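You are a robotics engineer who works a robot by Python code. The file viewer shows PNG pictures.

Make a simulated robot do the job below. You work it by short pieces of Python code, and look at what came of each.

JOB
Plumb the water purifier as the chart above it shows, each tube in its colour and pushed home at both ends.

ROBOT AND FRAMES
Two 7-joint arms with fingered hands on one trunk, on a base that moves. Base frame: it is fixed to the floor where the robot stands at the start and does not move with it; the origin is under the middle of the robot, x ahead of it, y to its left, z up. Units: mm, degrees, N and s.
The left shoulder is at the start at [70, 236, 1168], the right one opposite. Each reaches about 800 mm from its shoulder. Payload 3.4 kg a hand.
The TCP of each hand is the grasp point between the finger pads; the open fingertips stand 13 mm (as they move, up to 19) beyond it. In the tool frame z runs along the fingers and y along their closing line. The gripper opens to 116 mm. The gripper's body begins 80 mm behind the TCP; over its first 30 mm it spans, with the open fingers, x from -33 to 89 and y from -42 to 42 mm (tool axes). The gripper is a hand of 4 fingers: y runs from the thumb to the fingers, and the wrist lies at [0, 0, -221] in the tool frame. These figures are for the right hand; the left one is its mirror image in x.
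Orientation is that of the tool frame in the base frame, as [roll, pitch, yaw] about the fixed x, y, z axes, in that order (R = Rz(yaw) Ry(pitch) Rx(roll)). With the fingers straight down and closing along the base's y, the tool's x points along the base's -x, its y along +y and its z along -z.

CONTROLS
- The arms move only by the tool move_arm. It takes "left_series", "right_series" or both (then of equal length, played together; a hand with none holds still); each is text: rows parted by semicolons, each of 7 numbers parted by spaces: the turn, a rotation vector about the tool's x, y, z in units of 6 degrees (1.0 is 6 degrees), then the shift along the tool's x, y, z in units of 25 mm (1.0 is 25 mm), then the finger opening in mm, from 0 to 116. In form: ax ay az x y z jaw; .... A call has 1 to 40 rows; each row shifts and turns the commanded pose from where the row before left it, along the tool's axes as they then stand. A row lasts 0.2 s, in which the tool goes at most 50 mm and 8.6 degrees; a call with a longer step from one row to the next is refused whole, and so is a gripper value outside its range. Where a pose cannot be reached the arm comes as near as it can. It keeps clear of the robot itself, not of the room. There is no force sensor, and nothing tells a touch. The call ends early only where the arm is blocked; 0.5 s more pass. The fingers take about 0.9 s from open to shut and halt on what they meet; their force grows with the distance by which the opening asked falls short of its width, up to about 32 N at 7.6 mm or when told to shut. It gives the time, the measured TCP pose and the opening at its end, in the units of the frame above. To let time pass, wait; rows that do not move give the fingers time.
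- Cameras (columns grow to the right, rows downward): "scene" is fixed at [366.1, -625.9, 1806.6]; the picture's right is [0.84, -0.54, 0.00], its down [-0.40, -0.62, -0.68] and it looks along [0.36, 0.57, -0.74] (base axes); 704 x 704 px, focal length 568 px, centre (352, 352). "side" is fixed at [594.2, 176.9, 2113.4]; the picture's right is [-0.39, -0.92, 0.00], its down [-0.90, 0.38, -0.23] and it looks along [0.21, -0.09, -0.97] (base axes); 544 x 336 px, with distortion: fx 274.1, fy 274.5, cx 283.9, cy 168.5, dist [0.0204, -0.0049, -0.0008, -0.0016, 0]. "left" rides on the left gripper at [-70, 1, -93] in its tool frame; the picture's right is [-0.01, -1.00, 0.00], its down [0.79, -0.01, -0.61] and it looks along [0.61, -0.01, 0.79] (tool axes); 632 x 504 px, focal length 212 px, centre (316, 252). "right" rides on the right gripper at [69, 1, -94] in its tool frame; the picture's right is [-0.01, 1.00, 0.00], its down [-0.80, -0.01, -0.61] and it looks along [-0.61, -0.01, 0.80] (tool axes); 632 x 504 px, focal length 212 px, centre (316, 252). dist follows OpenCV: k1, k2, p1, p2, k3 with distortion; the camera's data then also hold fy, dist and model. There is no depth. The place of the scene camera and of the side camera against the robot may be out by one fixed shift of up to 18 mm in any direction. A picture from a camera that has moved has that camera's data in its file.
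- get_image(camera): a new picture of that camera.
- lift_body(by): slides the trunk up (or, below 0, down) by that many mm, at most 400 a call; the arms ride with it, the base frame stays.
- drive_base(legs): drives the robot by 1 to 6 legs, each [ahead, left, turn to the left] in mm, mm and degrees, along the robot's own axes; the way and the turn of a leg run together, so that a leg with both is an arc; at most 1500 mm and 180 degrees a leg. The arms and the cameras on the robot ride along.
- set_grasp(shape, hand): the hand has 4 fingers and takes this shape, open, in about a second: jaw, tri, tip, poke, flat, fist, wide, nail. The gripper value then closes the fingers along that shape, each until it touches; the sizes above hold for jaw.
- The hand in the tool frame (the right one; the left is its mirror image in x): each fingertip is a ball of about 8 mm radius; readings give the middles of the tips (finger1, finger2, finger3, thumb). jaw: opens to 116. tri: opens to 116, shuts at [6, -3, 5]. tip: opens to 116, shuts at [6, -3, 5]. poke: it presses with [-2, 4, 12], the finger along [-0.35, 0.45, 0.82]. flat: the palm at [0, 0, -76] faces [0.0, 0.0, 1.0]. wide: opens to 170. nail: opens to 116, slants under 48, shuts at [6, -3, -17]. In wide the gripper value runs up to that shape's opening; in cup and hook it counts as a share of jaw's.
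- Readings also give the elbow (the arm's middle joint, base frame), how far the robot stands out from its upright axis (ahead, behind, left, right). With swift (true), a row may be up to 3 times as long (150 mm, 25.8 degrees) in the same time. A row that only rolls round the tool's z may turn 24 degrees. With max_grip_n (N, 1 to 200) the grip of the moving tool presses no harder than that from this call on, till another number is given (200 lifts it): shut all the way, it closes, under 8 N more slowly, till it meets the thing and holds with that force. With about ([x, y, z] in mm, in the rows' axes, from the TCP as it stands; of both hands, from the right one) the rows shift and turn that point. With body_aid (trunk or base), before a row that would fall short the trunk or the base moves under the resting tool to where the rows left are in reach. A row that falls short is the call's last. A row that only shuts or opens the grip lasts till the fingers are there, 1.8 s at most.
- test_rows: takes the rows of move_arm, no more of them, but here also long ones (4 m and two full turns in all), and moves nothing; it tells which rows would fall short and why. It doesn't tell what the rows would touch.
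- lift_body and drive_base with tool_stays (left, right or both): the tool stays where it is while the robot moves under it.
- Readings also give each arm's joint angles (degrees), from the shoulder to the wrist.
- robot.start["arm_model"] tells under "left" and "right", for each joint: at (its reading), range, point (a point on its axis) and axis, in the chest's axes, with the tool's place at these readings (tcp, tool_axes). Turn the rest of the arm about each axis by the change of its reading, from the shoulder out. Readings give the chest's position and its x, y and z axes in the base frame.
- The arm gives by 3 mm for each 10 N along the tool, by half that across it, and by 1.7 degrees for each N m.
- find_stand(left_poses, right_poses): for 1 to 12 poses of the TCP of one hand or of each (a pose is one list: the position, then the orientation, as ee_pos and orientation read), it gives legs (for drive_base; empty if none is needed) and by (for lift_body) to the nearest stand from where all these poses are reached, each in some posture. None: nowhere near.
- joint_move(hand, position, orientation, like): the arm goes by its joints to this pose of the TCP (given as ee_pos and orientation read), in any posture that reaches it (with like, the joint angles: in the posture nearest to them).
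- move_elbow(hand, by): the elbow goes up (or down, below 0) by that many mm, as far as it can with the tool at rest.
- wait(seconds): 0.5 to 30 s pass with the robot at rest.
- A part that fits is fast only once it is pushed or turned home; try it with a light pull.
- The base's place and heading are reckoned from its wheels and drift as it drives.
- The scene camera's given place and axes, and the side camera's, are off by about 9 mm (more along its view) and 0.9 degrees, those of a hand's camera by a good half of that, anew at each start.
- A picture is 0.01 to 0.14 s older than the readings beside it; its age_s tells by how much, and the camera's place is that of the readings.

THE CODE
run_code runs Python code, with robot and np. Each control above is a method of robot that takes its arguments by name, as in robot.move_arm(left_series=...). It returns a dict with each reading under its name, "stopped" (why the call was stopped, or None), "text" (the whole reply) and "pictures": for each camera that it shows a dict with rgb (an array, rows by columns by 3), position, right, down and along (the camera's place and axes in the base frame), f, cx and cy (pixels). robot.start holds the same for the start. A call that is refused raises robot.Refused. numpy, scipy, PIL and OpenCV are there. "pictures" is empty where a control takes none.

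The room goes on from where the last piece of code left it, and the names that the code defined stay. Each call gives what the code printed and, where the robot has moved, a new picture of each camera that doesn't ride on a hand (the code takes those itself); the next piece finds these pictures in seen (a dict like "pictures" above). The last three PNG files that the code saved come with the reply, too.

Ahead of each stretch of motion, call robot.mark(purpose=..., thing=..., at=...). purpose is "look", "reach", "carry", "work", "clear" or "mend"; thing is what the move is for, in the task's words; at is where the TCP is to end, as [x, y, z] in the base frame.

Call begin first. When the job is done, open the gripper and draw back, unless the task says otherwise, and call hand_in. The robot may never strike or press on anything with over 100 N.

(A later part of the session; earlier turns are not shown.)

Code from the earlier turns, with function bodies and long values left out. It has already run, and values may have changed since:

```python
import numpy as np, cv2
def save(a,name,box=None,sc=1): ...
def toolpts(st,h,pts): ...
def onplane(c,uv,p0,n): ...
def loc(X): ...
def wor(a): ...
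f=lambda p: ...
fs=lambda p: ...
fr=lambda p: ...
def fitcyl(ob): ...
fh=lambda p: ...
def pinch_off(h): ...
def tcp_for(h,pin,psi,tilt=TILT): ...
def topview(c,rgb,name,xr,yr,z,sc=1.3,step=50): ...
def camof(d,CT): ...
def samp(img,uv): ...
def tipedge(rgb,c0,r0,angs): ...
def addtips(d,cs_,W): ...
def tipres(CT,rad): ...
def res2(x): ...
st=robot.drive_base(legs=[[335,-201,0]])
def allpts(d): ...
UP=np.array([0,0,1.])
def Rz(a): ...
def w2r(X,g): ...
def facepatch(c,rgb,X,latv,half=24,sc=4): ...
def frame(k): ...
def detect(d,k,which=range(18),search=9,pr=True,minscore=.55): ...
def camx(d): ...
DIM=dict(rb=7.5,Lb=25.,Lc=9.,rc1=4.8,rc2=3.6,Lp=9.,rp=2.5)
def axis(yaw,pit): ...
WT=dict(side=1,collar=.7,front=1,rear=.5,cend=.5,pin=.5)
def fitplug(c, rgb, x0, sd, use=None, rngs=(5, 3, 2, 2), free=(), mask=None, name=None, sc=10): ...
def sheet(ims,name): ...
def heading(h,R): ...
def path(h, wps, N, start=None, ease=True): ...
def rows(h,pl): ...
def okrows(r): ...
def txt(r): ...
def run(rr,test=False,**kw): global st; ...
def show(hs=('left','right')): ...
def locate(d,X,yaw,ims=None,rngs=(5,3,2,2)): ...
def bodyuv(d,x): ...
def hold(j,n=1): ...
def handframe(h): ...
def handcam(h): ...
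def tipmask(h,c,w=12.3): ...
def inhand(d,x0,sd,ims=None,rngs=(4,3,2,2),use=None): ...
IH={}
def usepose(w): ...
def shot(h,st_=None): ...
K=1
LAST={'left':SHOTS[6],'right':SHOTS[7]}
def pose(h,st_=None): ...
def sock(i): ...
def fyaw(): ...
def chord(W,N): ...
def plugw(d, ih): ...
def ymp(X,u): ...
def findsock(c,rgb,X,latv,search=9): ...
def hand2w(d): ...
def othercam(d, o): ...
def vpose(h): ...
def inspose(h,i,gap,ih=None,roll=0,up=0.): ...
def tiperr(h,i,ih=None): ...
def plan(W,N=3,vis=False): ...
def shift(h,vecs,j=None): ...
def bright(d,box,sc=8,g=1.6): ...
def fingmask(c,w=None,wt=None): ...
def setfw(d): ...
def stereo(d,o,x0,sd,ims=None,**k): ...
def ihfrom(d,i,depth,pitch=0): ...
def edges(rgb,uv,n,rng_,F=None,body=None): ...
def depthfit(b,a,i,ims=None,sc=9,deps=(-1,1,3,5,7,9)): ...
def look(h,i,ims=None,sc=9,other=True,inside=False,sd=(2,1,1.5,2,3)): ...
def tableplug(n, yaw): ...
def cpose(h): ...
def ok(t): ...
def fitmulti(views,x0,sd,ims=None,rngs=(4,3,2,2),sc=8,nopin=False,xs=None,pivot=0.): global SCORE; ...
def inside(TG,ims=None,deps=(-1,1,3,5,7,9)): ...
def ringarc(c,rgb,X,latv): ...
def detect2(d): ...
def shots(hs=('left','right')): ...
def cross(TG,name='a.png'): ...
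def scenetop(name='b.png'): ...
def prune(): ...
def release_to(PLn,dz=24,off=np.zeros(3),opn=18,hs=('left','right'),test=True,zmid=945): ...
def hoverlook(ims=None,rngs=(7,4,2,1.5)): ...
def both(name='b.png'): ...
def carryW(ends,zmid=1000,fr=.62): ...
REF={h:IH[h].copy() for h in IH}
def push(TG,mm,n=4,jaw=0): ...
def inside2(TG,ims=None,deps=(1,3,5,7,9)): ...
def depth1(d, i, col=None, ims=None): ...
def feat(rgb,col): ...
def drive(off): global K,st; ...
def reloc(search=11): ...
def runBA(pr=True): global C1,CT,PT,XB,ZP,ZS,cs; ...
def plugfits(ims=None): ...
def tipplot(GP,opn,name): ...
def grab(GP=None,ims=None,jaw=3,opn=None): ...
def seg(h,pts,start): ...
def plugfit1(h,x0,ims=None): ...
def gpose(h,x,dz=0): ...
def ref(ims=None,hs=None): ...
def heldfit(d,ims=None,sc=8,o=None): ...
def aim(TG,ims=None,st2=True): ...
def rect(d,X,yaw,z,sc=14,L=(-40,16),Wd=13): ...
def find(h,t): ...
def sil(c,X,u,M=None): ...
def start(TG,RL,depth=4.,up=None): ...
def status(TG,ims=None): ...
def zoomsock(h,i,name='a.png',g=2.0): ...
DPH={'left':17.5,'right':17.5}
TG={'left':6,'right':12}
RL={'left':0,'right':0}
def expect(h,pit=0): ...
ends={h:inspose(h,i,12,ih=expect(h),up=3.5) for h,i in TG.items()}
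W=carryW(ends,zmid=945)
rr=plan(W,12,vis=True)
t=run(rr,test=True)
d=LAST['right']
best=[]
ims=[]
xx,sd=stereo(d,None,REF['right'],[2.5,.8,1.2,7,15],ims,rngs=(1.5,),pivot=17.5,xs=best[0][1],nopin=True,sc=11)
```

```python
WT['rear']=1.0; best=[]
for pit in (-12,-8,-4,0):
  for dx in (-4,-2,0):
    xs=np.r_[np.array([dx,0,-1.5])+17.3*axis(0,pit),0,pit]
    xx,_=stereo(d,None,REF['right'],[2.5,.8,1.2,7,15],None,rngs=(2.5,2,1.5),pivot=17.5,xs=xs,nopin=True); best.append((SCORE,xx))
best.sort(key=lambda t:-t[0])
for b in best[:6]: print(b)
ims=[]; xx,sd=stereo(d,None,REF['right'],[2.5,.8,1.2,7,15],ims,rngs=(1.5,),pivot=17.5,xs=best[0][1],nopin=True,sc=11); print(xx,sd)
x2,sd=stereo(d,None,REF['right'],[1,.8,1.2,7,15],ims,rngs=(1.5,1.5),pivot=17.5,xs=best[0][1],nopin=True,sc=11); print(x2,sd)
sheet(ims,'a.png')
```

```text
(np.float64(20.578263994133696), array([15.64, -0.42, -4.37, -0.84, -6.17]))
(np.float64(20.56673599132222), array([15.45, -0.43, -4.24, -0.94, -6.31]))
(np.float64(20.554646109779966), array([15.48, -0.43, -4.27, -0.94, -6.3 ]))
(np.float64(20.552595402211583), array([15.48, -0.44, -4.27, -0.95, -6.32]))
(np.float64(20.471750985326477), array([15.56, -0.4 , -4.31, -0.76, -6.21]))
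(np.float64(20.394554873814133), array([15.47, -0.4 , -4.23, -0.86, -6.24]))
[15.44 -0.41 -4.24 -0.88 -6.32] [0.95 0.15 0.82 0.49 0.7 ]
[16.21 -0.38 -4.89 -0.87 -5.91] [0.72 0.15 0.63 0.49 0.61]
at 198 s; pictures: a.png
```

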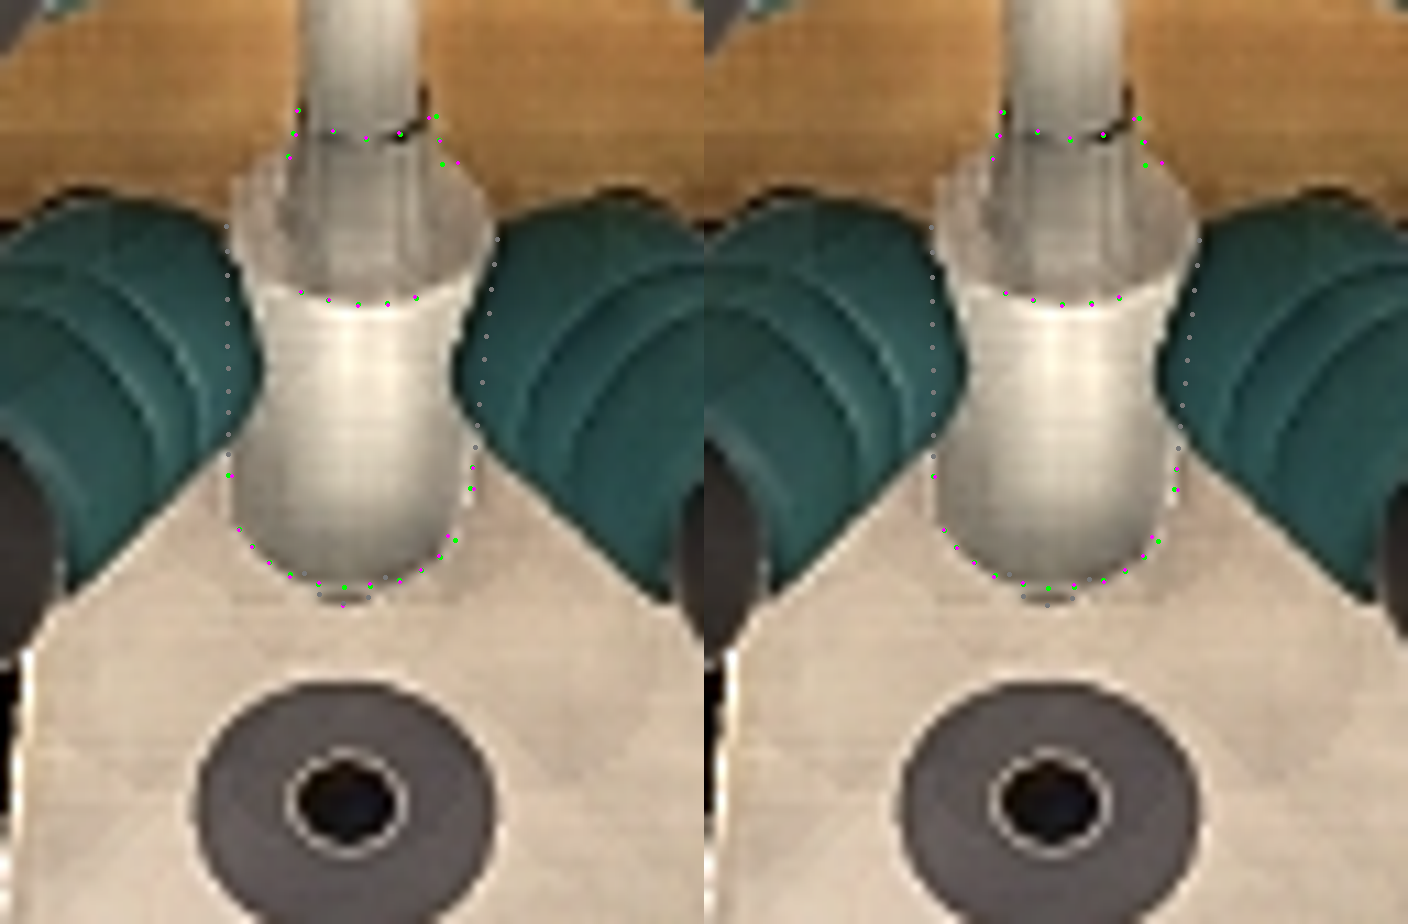

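```python
IH['right']=np.array([15.8,-.4,-4.55,-.87,-6.1]); TG={'right':12}; print(tiperr('right',12))
p2,R2=inspose('right',12,-6,up=0); print(p2,heading('right',R2))
robot.mark(purpose='work',thing='white tube, plug into MEMBRANE IN',at=[float(a) for a in p2-R2@pinch_off('right')])
start(TG,RL,depth=6,up={'right':0}); ims=[]; e=inside2(TG,ims); print(depth1(LAST['right'],12,col='white',ims=ims)); ims.append(bright(LAST['right'],(240,170,400,330),4,1.8)); sheet(ims,'a.png'); show(['right'])
```

```text
[-13.85  -0.2   -7.43  -0.66  -2.61]
[ 894.29 -133.07  903.09] (np.float64(4.74630108285761), np.float64(6.599293463035697))
right ih [26.77  0.93 -5.17 -0.68 -1.73] score 12 tip [12.59  0.87  1.35  0.12  3.99] pinch to face 23.5 tips [  9.3  11.2 -11.1  -9.2] pitch -0.0003
3.683463005623658
right pinch [ 890.04 -133.76  904.16] head/tilt [4.78 6.27] roll -0.04 w 7.6 q [ 76  42 -79  92  76 -88 -45]
at 200 s; pictures: scene, side, a.png
```

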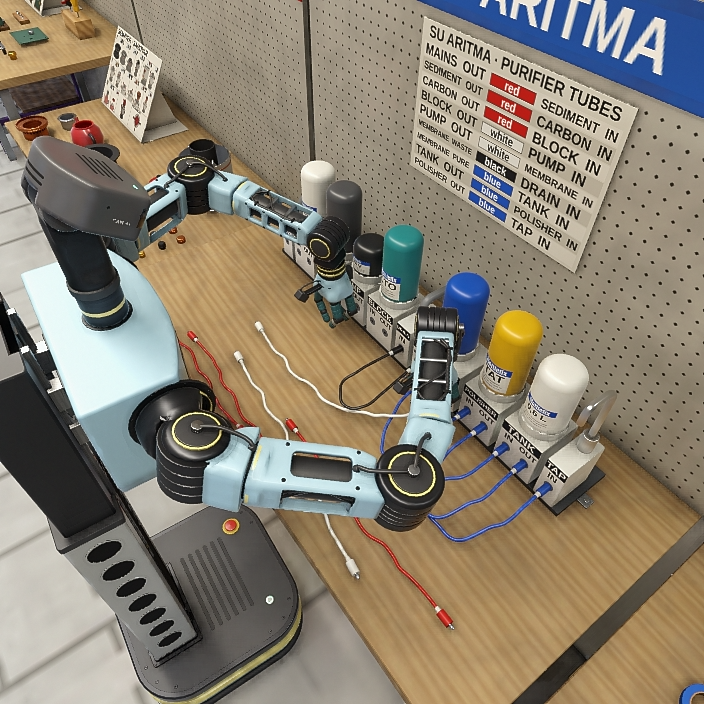

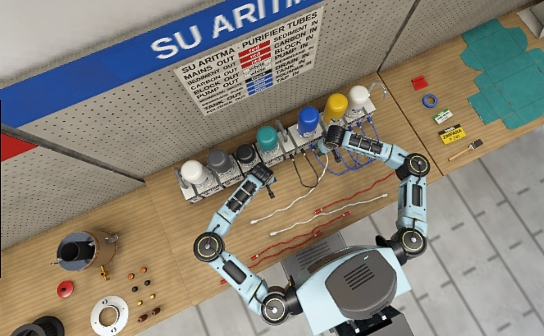

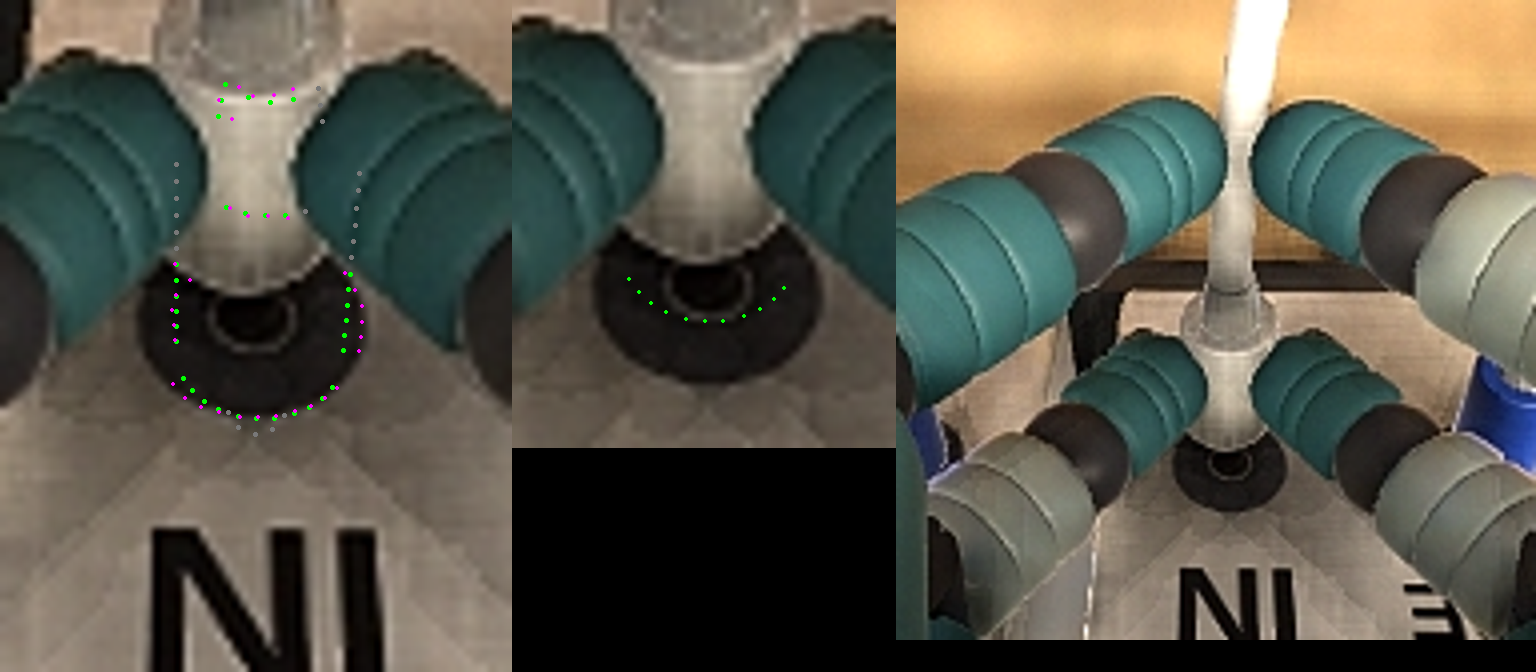

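```python
d=shot('right'); best=[]
for pit in (-24,-18,-12,-6):
  for dx in (-6,-3,0):
   for dz in (-3,-6,-9):
    xs=np.r_[np.array([dx,0,dz])+17.3*axis(0,pit),0,pit]
    xx,_=stereo(d,None,[14,0,-9,0,-12],[4,.8,4,7,15],None,rngs=(2.5,2,1.5),pivot=17.5,xs=xs,nopin=True); best.append((SCORE,xx))
best.sort(key=lambda t:-t[0])
for b in best[:6]: print(b)
ims=[]; xx,sd=stereo(d,None,[14,0,-9,0,-12],[4,.8,4,7,15],ims,rngs=(1.5,),pivot=17.5,xs=best[0][1],nopin=True,sc=10); print(xx,sd,tiperr('right',12,xx))
ims.append(bright(d,(270,180,380,330),6,1.8)); sheet(ims,'a.png')
sc_=robot.get_image(camera='scene')['pictures']['scene']['rgb']; save(sc_,'b.png',(330,330,500,500),6); both('c.png')
```

```text
(np.float64(22.27791891722148), array([11.83, -0.6 , -6.12, -0.58, -9.5 ]))
(np.float64(21.662884041064064), array([11.76, -0.59, -6.04, -0.55, -9.5 ]))
(np.float64(21.157920161627665), array([12.35, -0.6 , -6.58, -0.51, -9.18]))
(np.float64(21.152170889061118), array([12.36, -0.6 , -6.58, -0.52, -9.17]))
(np.float64(21.122517547143985), array([12.36, -0.59, -6.59, -0.51, -9.18]))
(np.float64(21.121038371647845), array([12.35, -0.6 , -6.58, -0.52, -9.18]))
[12.59 -0.58 -6.8  -0.45 -9.07] [1.49 0.21 1.36 0.56 0.9 ] [-1.28 -0.55 -2.13  0.45 -3.29]
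at 200 s; pictures: a.png, b.png, c.png
```

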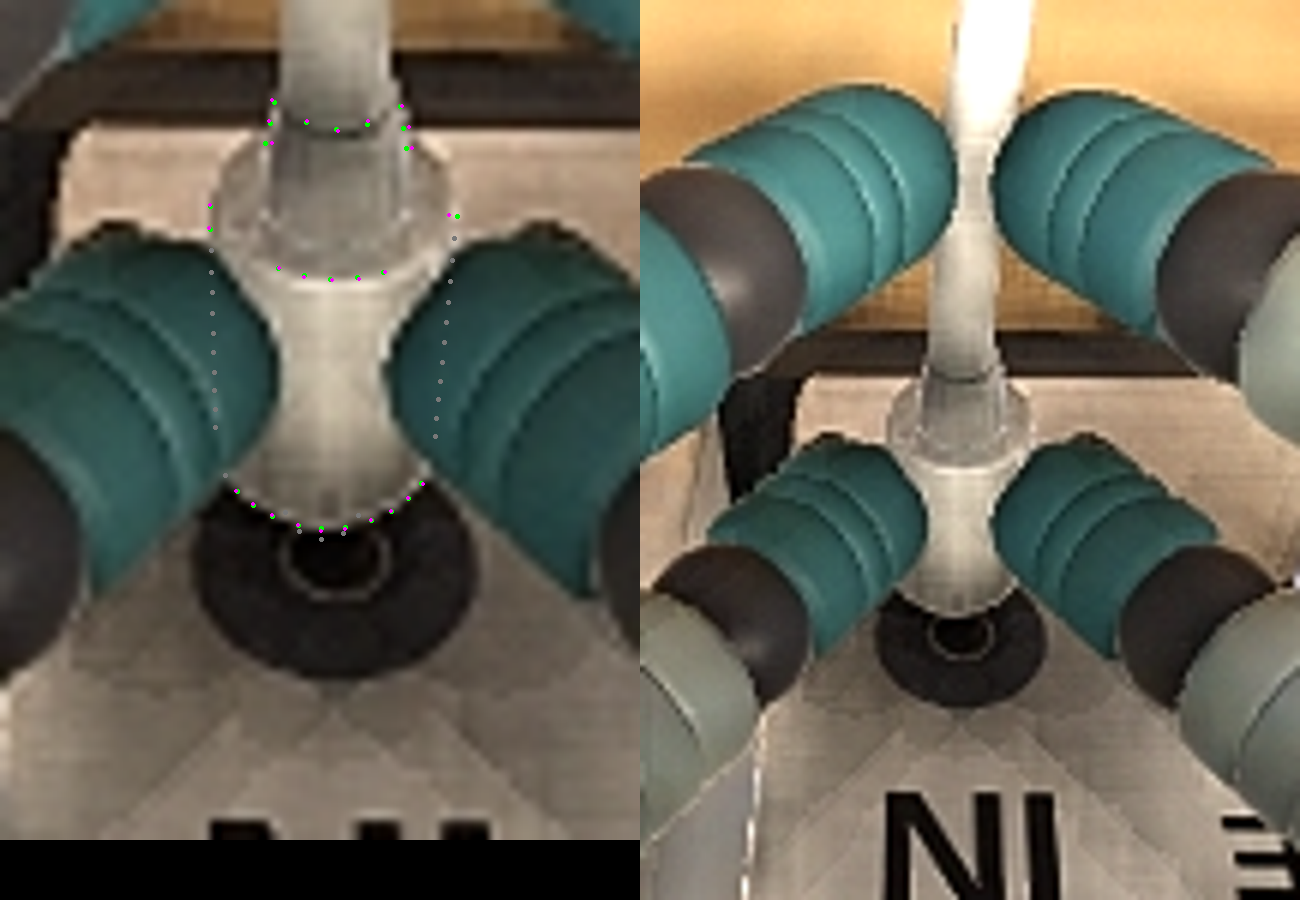

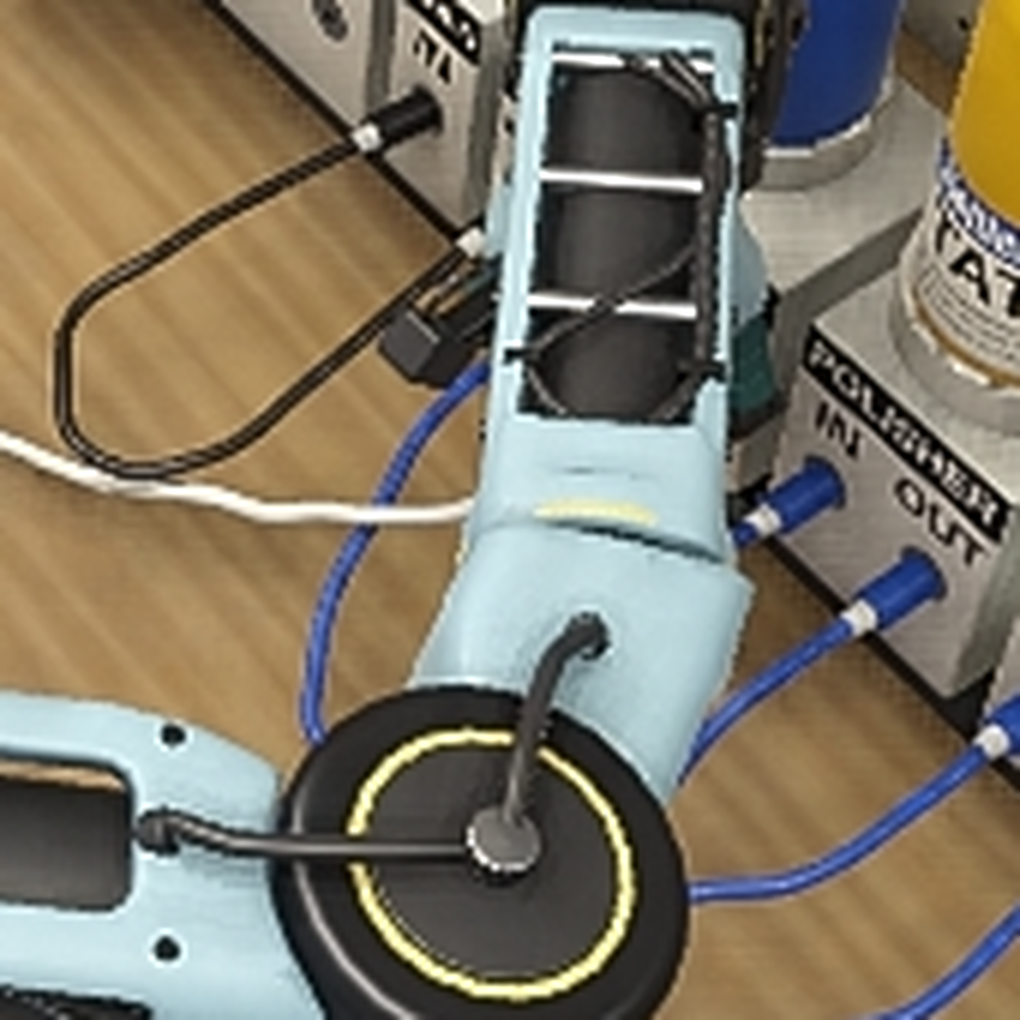

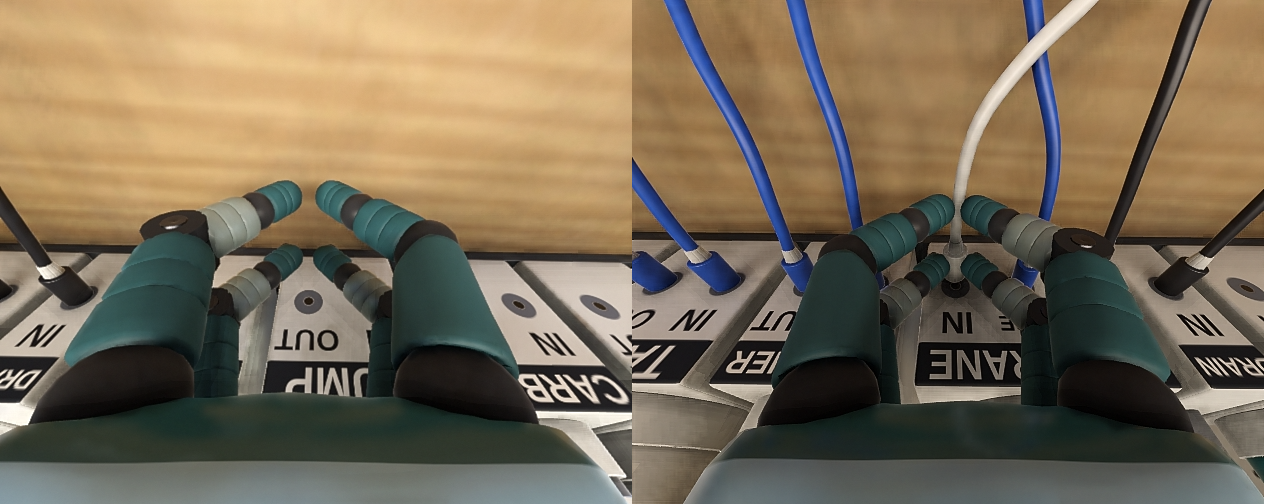

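```python
n_,l_=frame(K)
robot.mark(purpose='mend',thing='white tube, plug at MEMBRANE IN',at=[float(a) for a in np.array(st['right_ee_pos'])-n_*3+UP*3])
run({'right':shift('right',[-n_*3,-n_*3+UP*1.0,-n_*1.2+UP*2.8,n_*0],0)},max_grip_n=9)
def widefit(d,x0,sd,ims=None,pits=(-6,-3,0,3),dzs=(-3,0,3),dxs=(0,),o=None,sc=10,nopin=True):
    best=[]; x0=np.array(x0,float); D_=DPH[d['h']]; pv=x0[:3]-D_*axis(x0[3],x0[4])
    for pit in pits:
      for dz in dzs:
        for dx in dxs:
          xs=np.r_[pv+[dx,0,dz]+D_*axis(x0[3],x0[4]+pit),x0[3],x0[4]+pit]
          xx,_=stereo(d,o,x0,sd,None,rngs=(2.5,2,1.5),pivot=D_,xs=xs,nopin=nopin); best.append((SCORE,xx))
    best.sort(key=lambda t:-t[0])
    return stereo(d,o,x0,sd,ims,rngs=(1.5,),pivot=D_,xs=best[0][1],nopin=nopin,sc=sc)
shots(); d=LAST['right']; ims=[]
xx,sd=widefit(d,[14.5,-.6,-8.3,-.45,-8.4],[.8,.8,4,7,15],ims); print(xx,sd,SCORE,tiperr('right',12,xx),d['tips'],st['chest axes'][0][2])
ims.append(bright(d,(270,180,380,330),6,1.8)); sheet(ims,'a.png'); show(['right'])
```

```text
[14.25 -0.75 -7.26 -1.3  -7.8 ] [0.75 0.21 0.69 0.58 0.6 ] 19.13654592924676 [-2.04 -1.29 -0.36 -0.5  -1.74] [[ 18.9   9.9   2.6]
 [-18.3  11.2   3.9]
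 [-18.7 -11.1   4.1]
 [ 19.3  -9.2   3.3]] -0.0032
right pinch [ 887.26 -134.16  906.19] head/tilt [4.66 6.56] roll -0.01 w 7.6 q [ 76  43 -78  94  75 -88 -44]
at 201 s; pictures: scene, side, a.png
```

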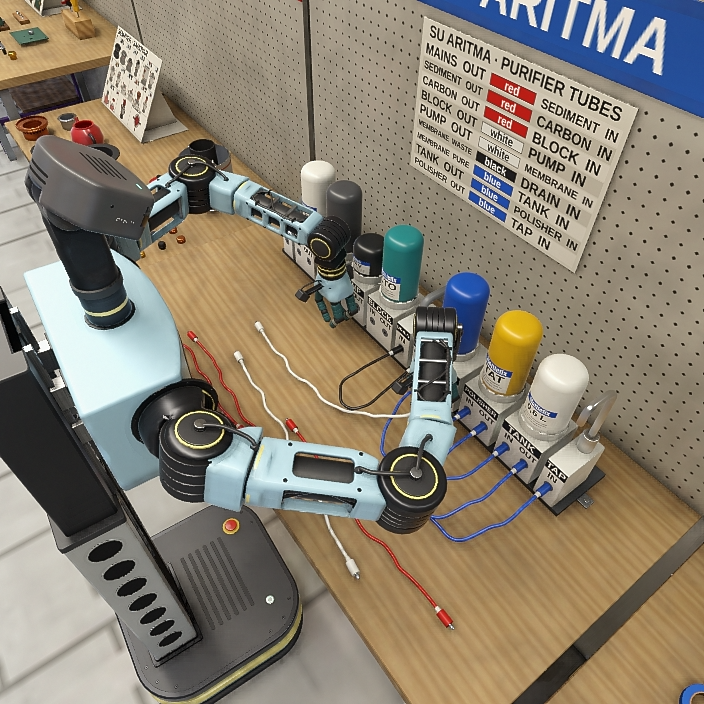

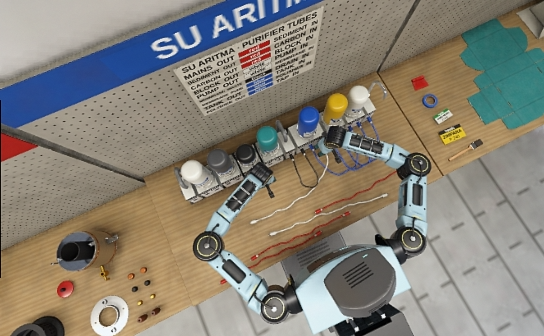

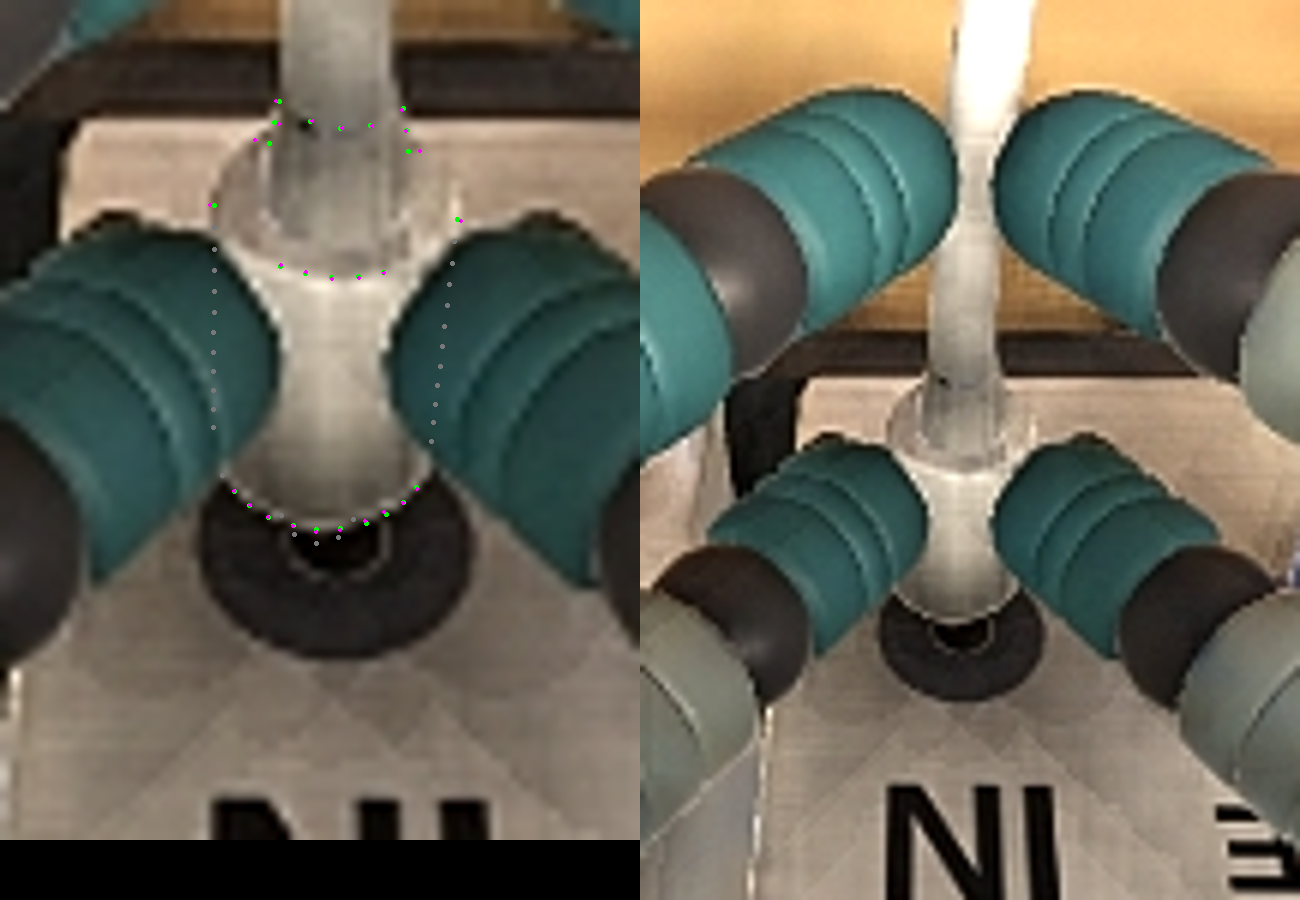

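```python
IH['right']=xx
robot.mark(purpose='work',thing='white tube, plug into MEMBRANE IN',at=[float(a) for a in np.array(st['right_ee_pos'])+n_*6])
run({'right':shift('right',[l_*1.05+UP*.3+n_*.3,n_*1.5,n_*2.2,n_*2.5,n_*0],0)})
shots(); d=LAST['right']; d['loaded']=True; ims=[]
xx,sd=widefit(d,IH['right'],[.8,.8,4,7,15],ims); print(xx,sd,SCORE,tiperr('right',12,xx),d['tips'],st['chest axes'][0][2],(sock(12)-hand2w(d)[0])@n_)
ims.append(bright(d,(270,180,380,330),6,1.8)); sheet(ims,'a.png'); show(['right'])
```

```text
[14.31 -0.86 -7.2  -1.74 -6.58] [0.75 0.22 0.69 0.6  0.62] 18.921749089215307 [ 2.74  0.52  0.42 -0.94 -0.65] [[ 18.9   9.9   2.6]
 [-18.9   9.9   3.5]
 [-18.7 -11.1   4.1]
 [ 19.3  -9.2   3.3]] -0.002 21.248559753683416
right pinch [ 892.26 -131.39  907.03] head/tilt [4.65 6.48] roll 0.02 w 7.7 q [ 76  42 -78  92  75 -88 -45]
at 203 s; pictures: scene, side, a.png
```

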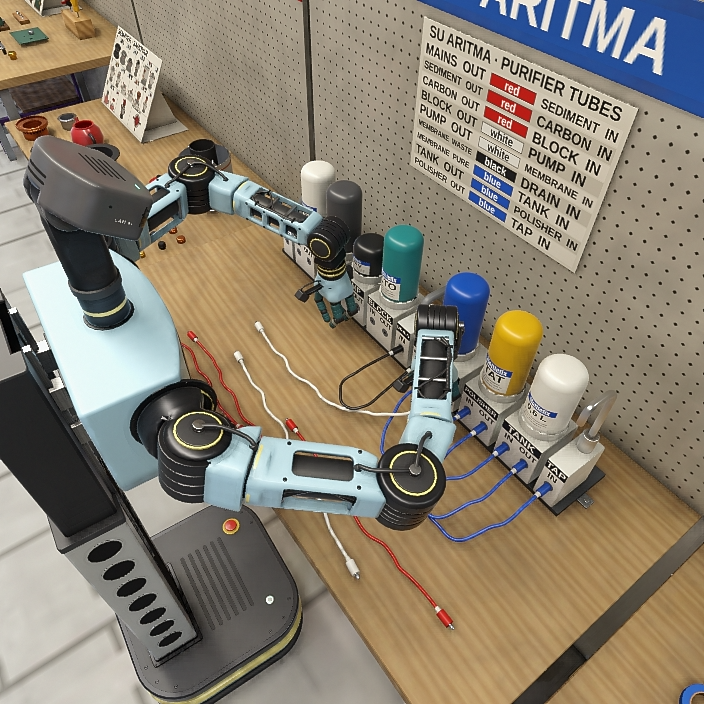

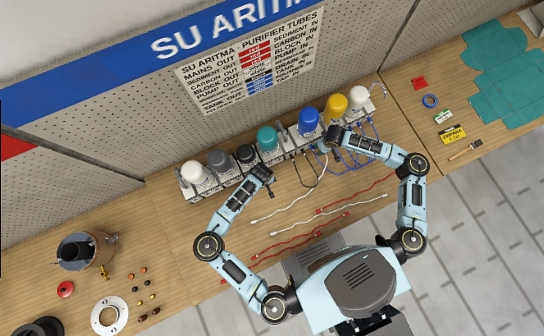

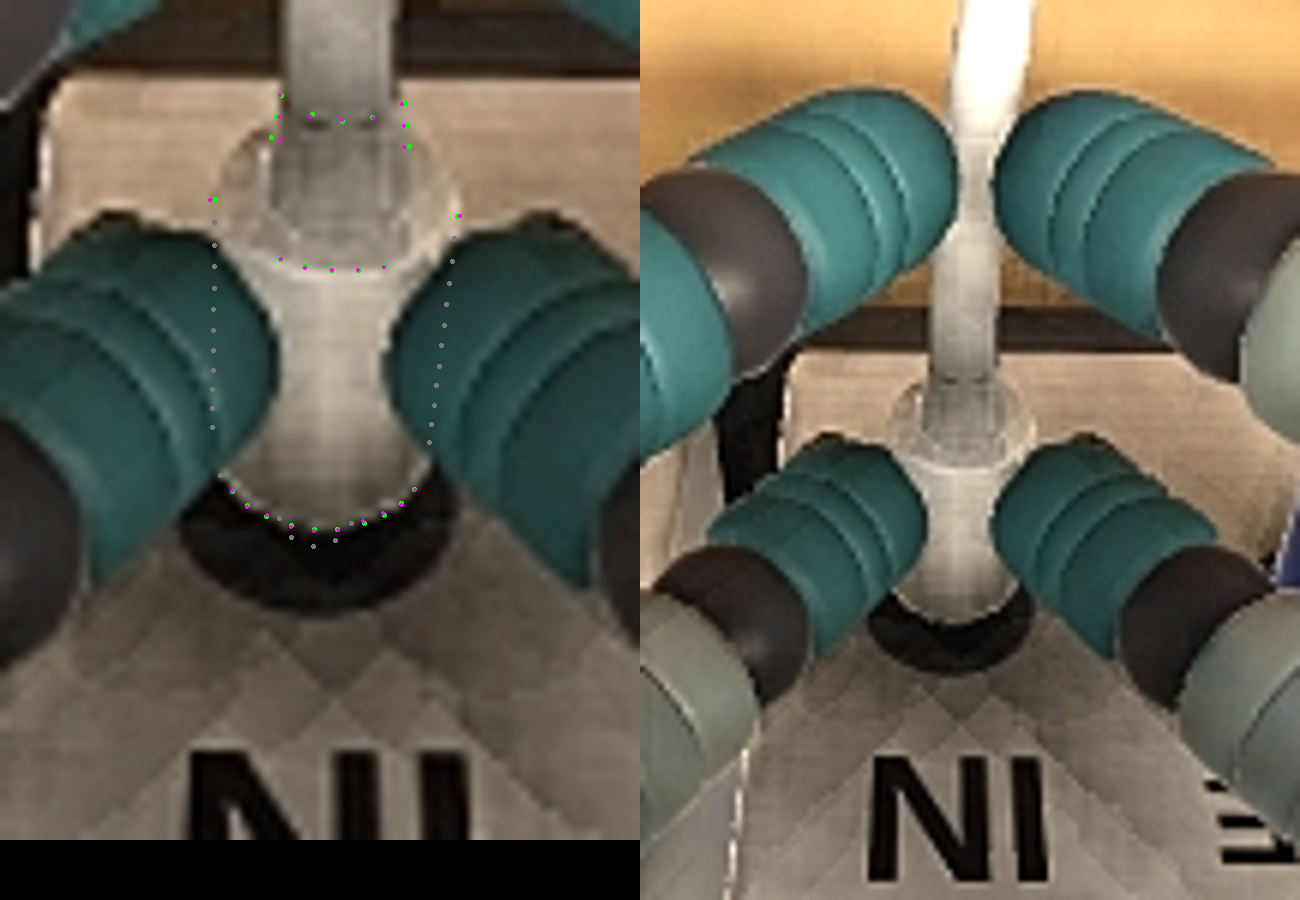

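```python
IH['right']=xx
robot.mark(purpose='work',thing='white tube, plug into MEMBRANE IN',at=[float(a) for a in np.array(st['right_ee_pos'])+n_*4])
run({'right':shift('right',[n_*1.6-UP*.2-l_*.15]*3+[n_*0],0)})
shots(); d=LAST['right']; d['loaded']=True; ims=[]
xx,sd=widefit(d,IH['right'],[1.5,.8,4,7,15],ims); print(xx,sd,SCORE,tiperr('right',12,xx),d['tips'],st['chest axes'][0][2],(sock(12)-hand2w(d)[0])@n_)
ims.append(bright(d,(270,180,380,330),6,1.8)); sheet(ims,'a.png'); show(['right'])
```

```text
[14.67 -0.65 -7.85 -1.41 -6.37] [1.14 0.22 1.03 0.59 0.79] 19.67529816634562 [ 5.23  0.12 -0.02 -0.55 -0.51] [[ 18.9   9.9   2.6]
 [-18.9   9.9   3.5]
 [-18.7 -11.1   4.1]
 [ 19.3  -9.2   3.3]] -0.0007 19.171464570747972
right pinch [ 894.31 -132.03  907.27] head/tilt [4.77 6.4 ] roll 0.00 w 7.6 q [ 76  41 -78  91  75 -88 -46]
at 204 s; pictures: scene, side, a.png
```

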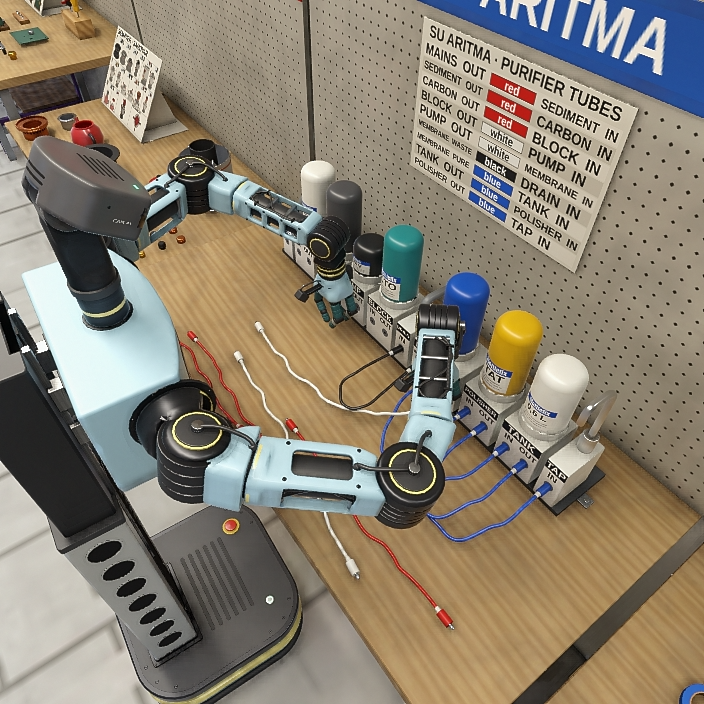

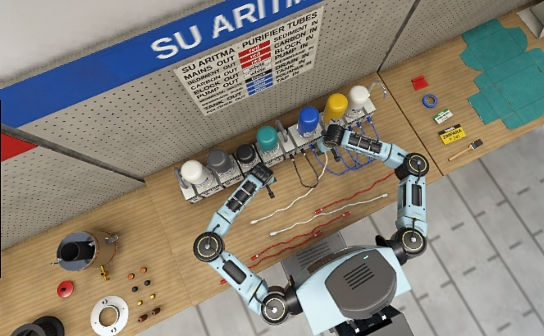

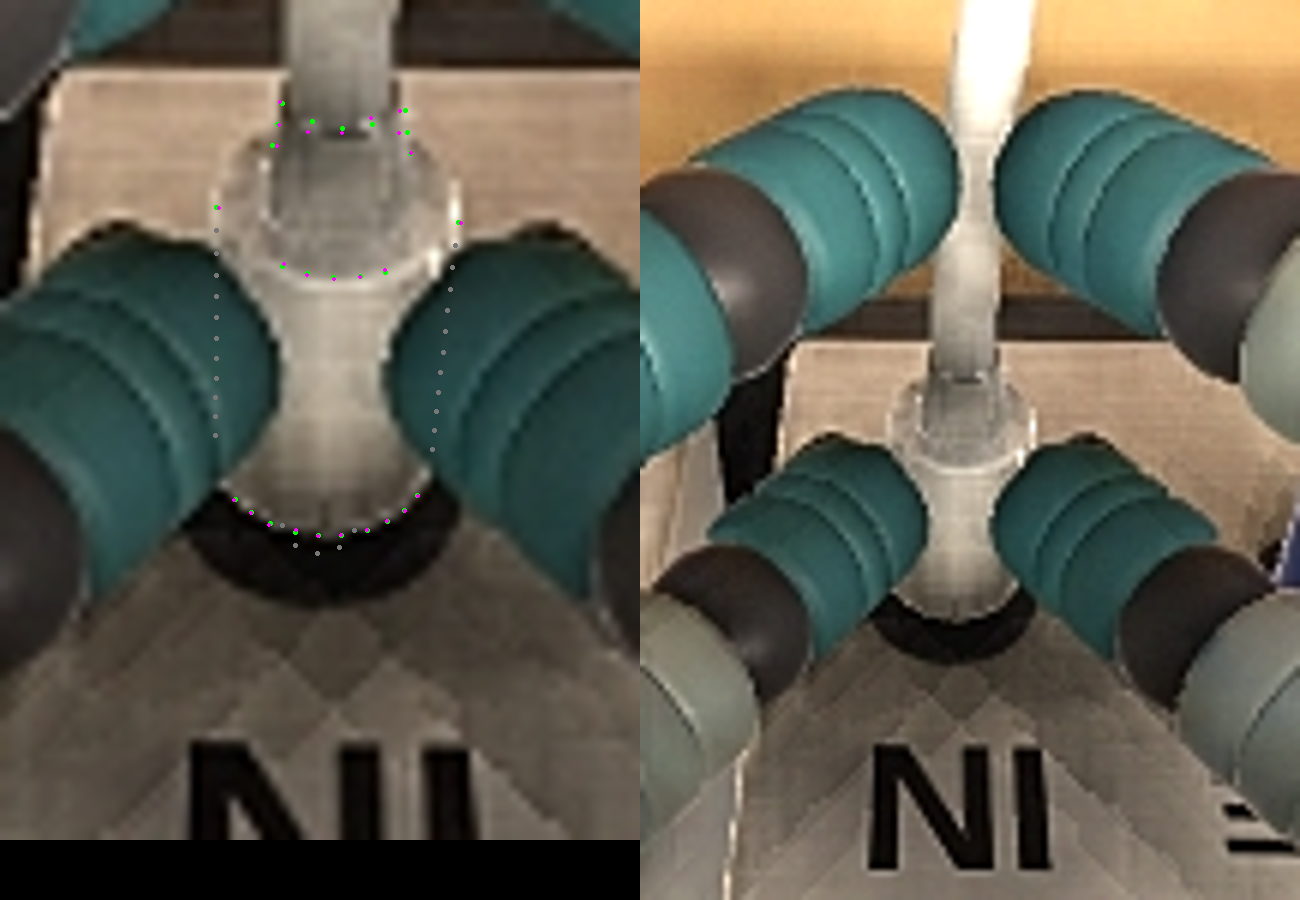

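```python
IH['right']=xx
robot.mark(purpose='work',thing='white tube, plug into MEMBRANE IN',at=[float(a) for a in np.array(st['right_ee_pos'])+n_*4])
run({'right':shift('right',[n_*2]*3+[n_*0],0)})
shots(); d=LAST['right']; d['loaded']=True; ims=[]
xx,sd=widefit(d,IH['right'],[1.5,.8,4,7,15],ims); print(xx,sd,SCORE,tiperr('right',12,xx),d['tips'],st['chest axes'][0][2],(sock(12)-hand2w(d)[0])@n_)
print(depth1(d,12,col='white',ims=ims))
ims.append(bright(d,(270,180,380,330),6,1.8)); sheet(ims,'a.png'); show(['right'])
```

```text
[14.6  -0.58 -8.34 -0.67 -6.13] [1.08 0.22 0.98 0.58 0.77] 21.399632796016874 [10.29  0.09 -0.65  0.22 -0.33] [[ 18.9   9.9   2.6]
 [-18.9  11.4   4. ]
 [-18.7 -11.1   4.1]
 [ 19.3  -9.2   3.3]] 0.0 14.081100432359413
9.578672952701757
right pinch [ 899.21 -132.69  906.29] head/tilt [4.73 6.26] roll 0.03 w 7.7 q [ 77  40 -78  89  76 -88 -47]
at 205 s; pictures: scene, side, a.png
```

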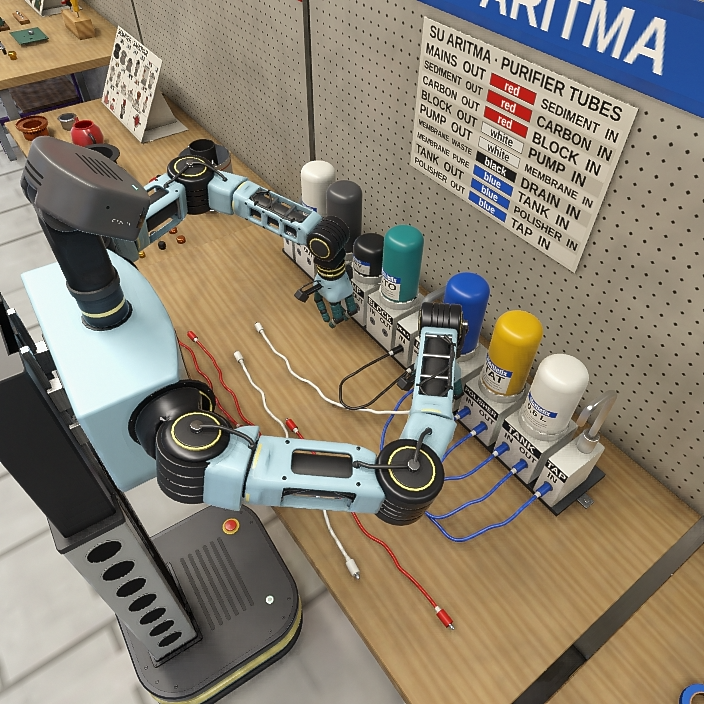

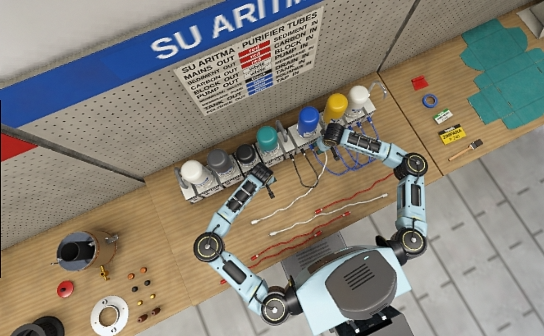

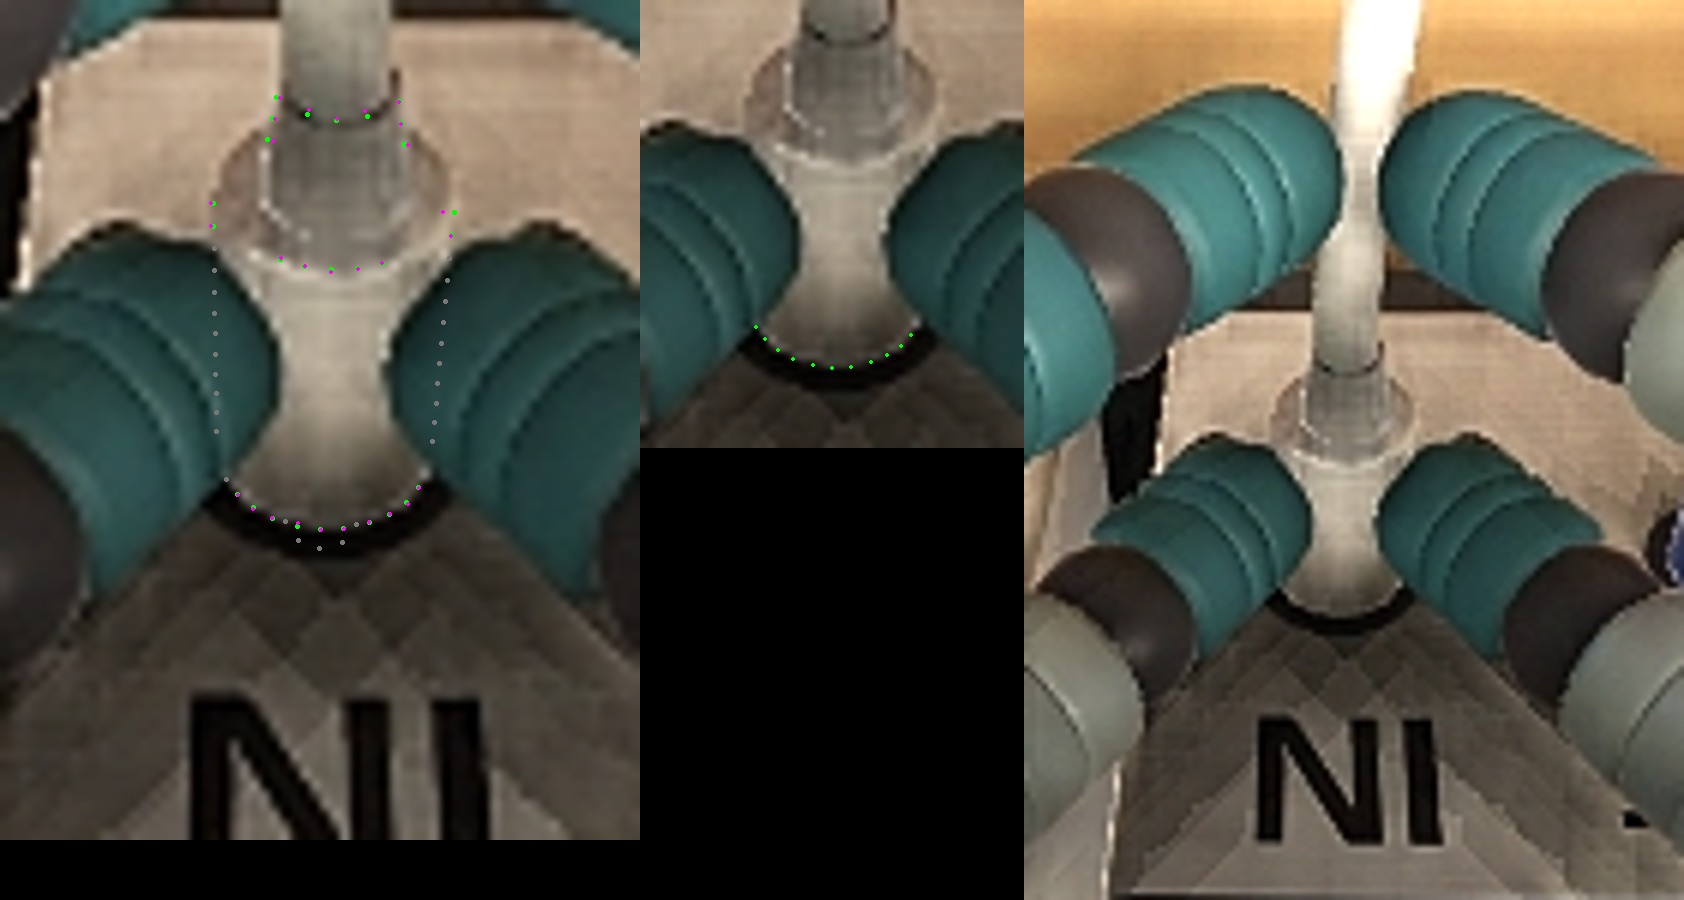

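```python
IH['right']=xx
robot.mark(purpose='work',thing='white tube, light pull at MEMBRANE IN',at=[float(a) for a in np.array(st['right_ee_pos'])-n_*2])
push({'right':12},-7.8,n=3,jaw=0)
shots(); d=LAST['right']; d['loaded']=True; ims=[]
print(depth1(d,12,col='white',ims=ims),st['chest axes'][0][2],(sock(12)-hand2w(d)[0])@n_,d['tips'])
ims.append(bright(d,(270,180,380,330),4,1.8)); sheet(ims,'a.png'); sc_=scenetop('b.png')
```

```text
9.36170195112903 -0.0037 15.472826070184126 [[ 18.9   9.9   2.6]
 [-19.    9.6   4.4]
 [-18.7 -11.1   4.1]
 [ 19.3  -9.2   3.3]]
at 206 s; pictures: scene, side, a.png, b.png
```

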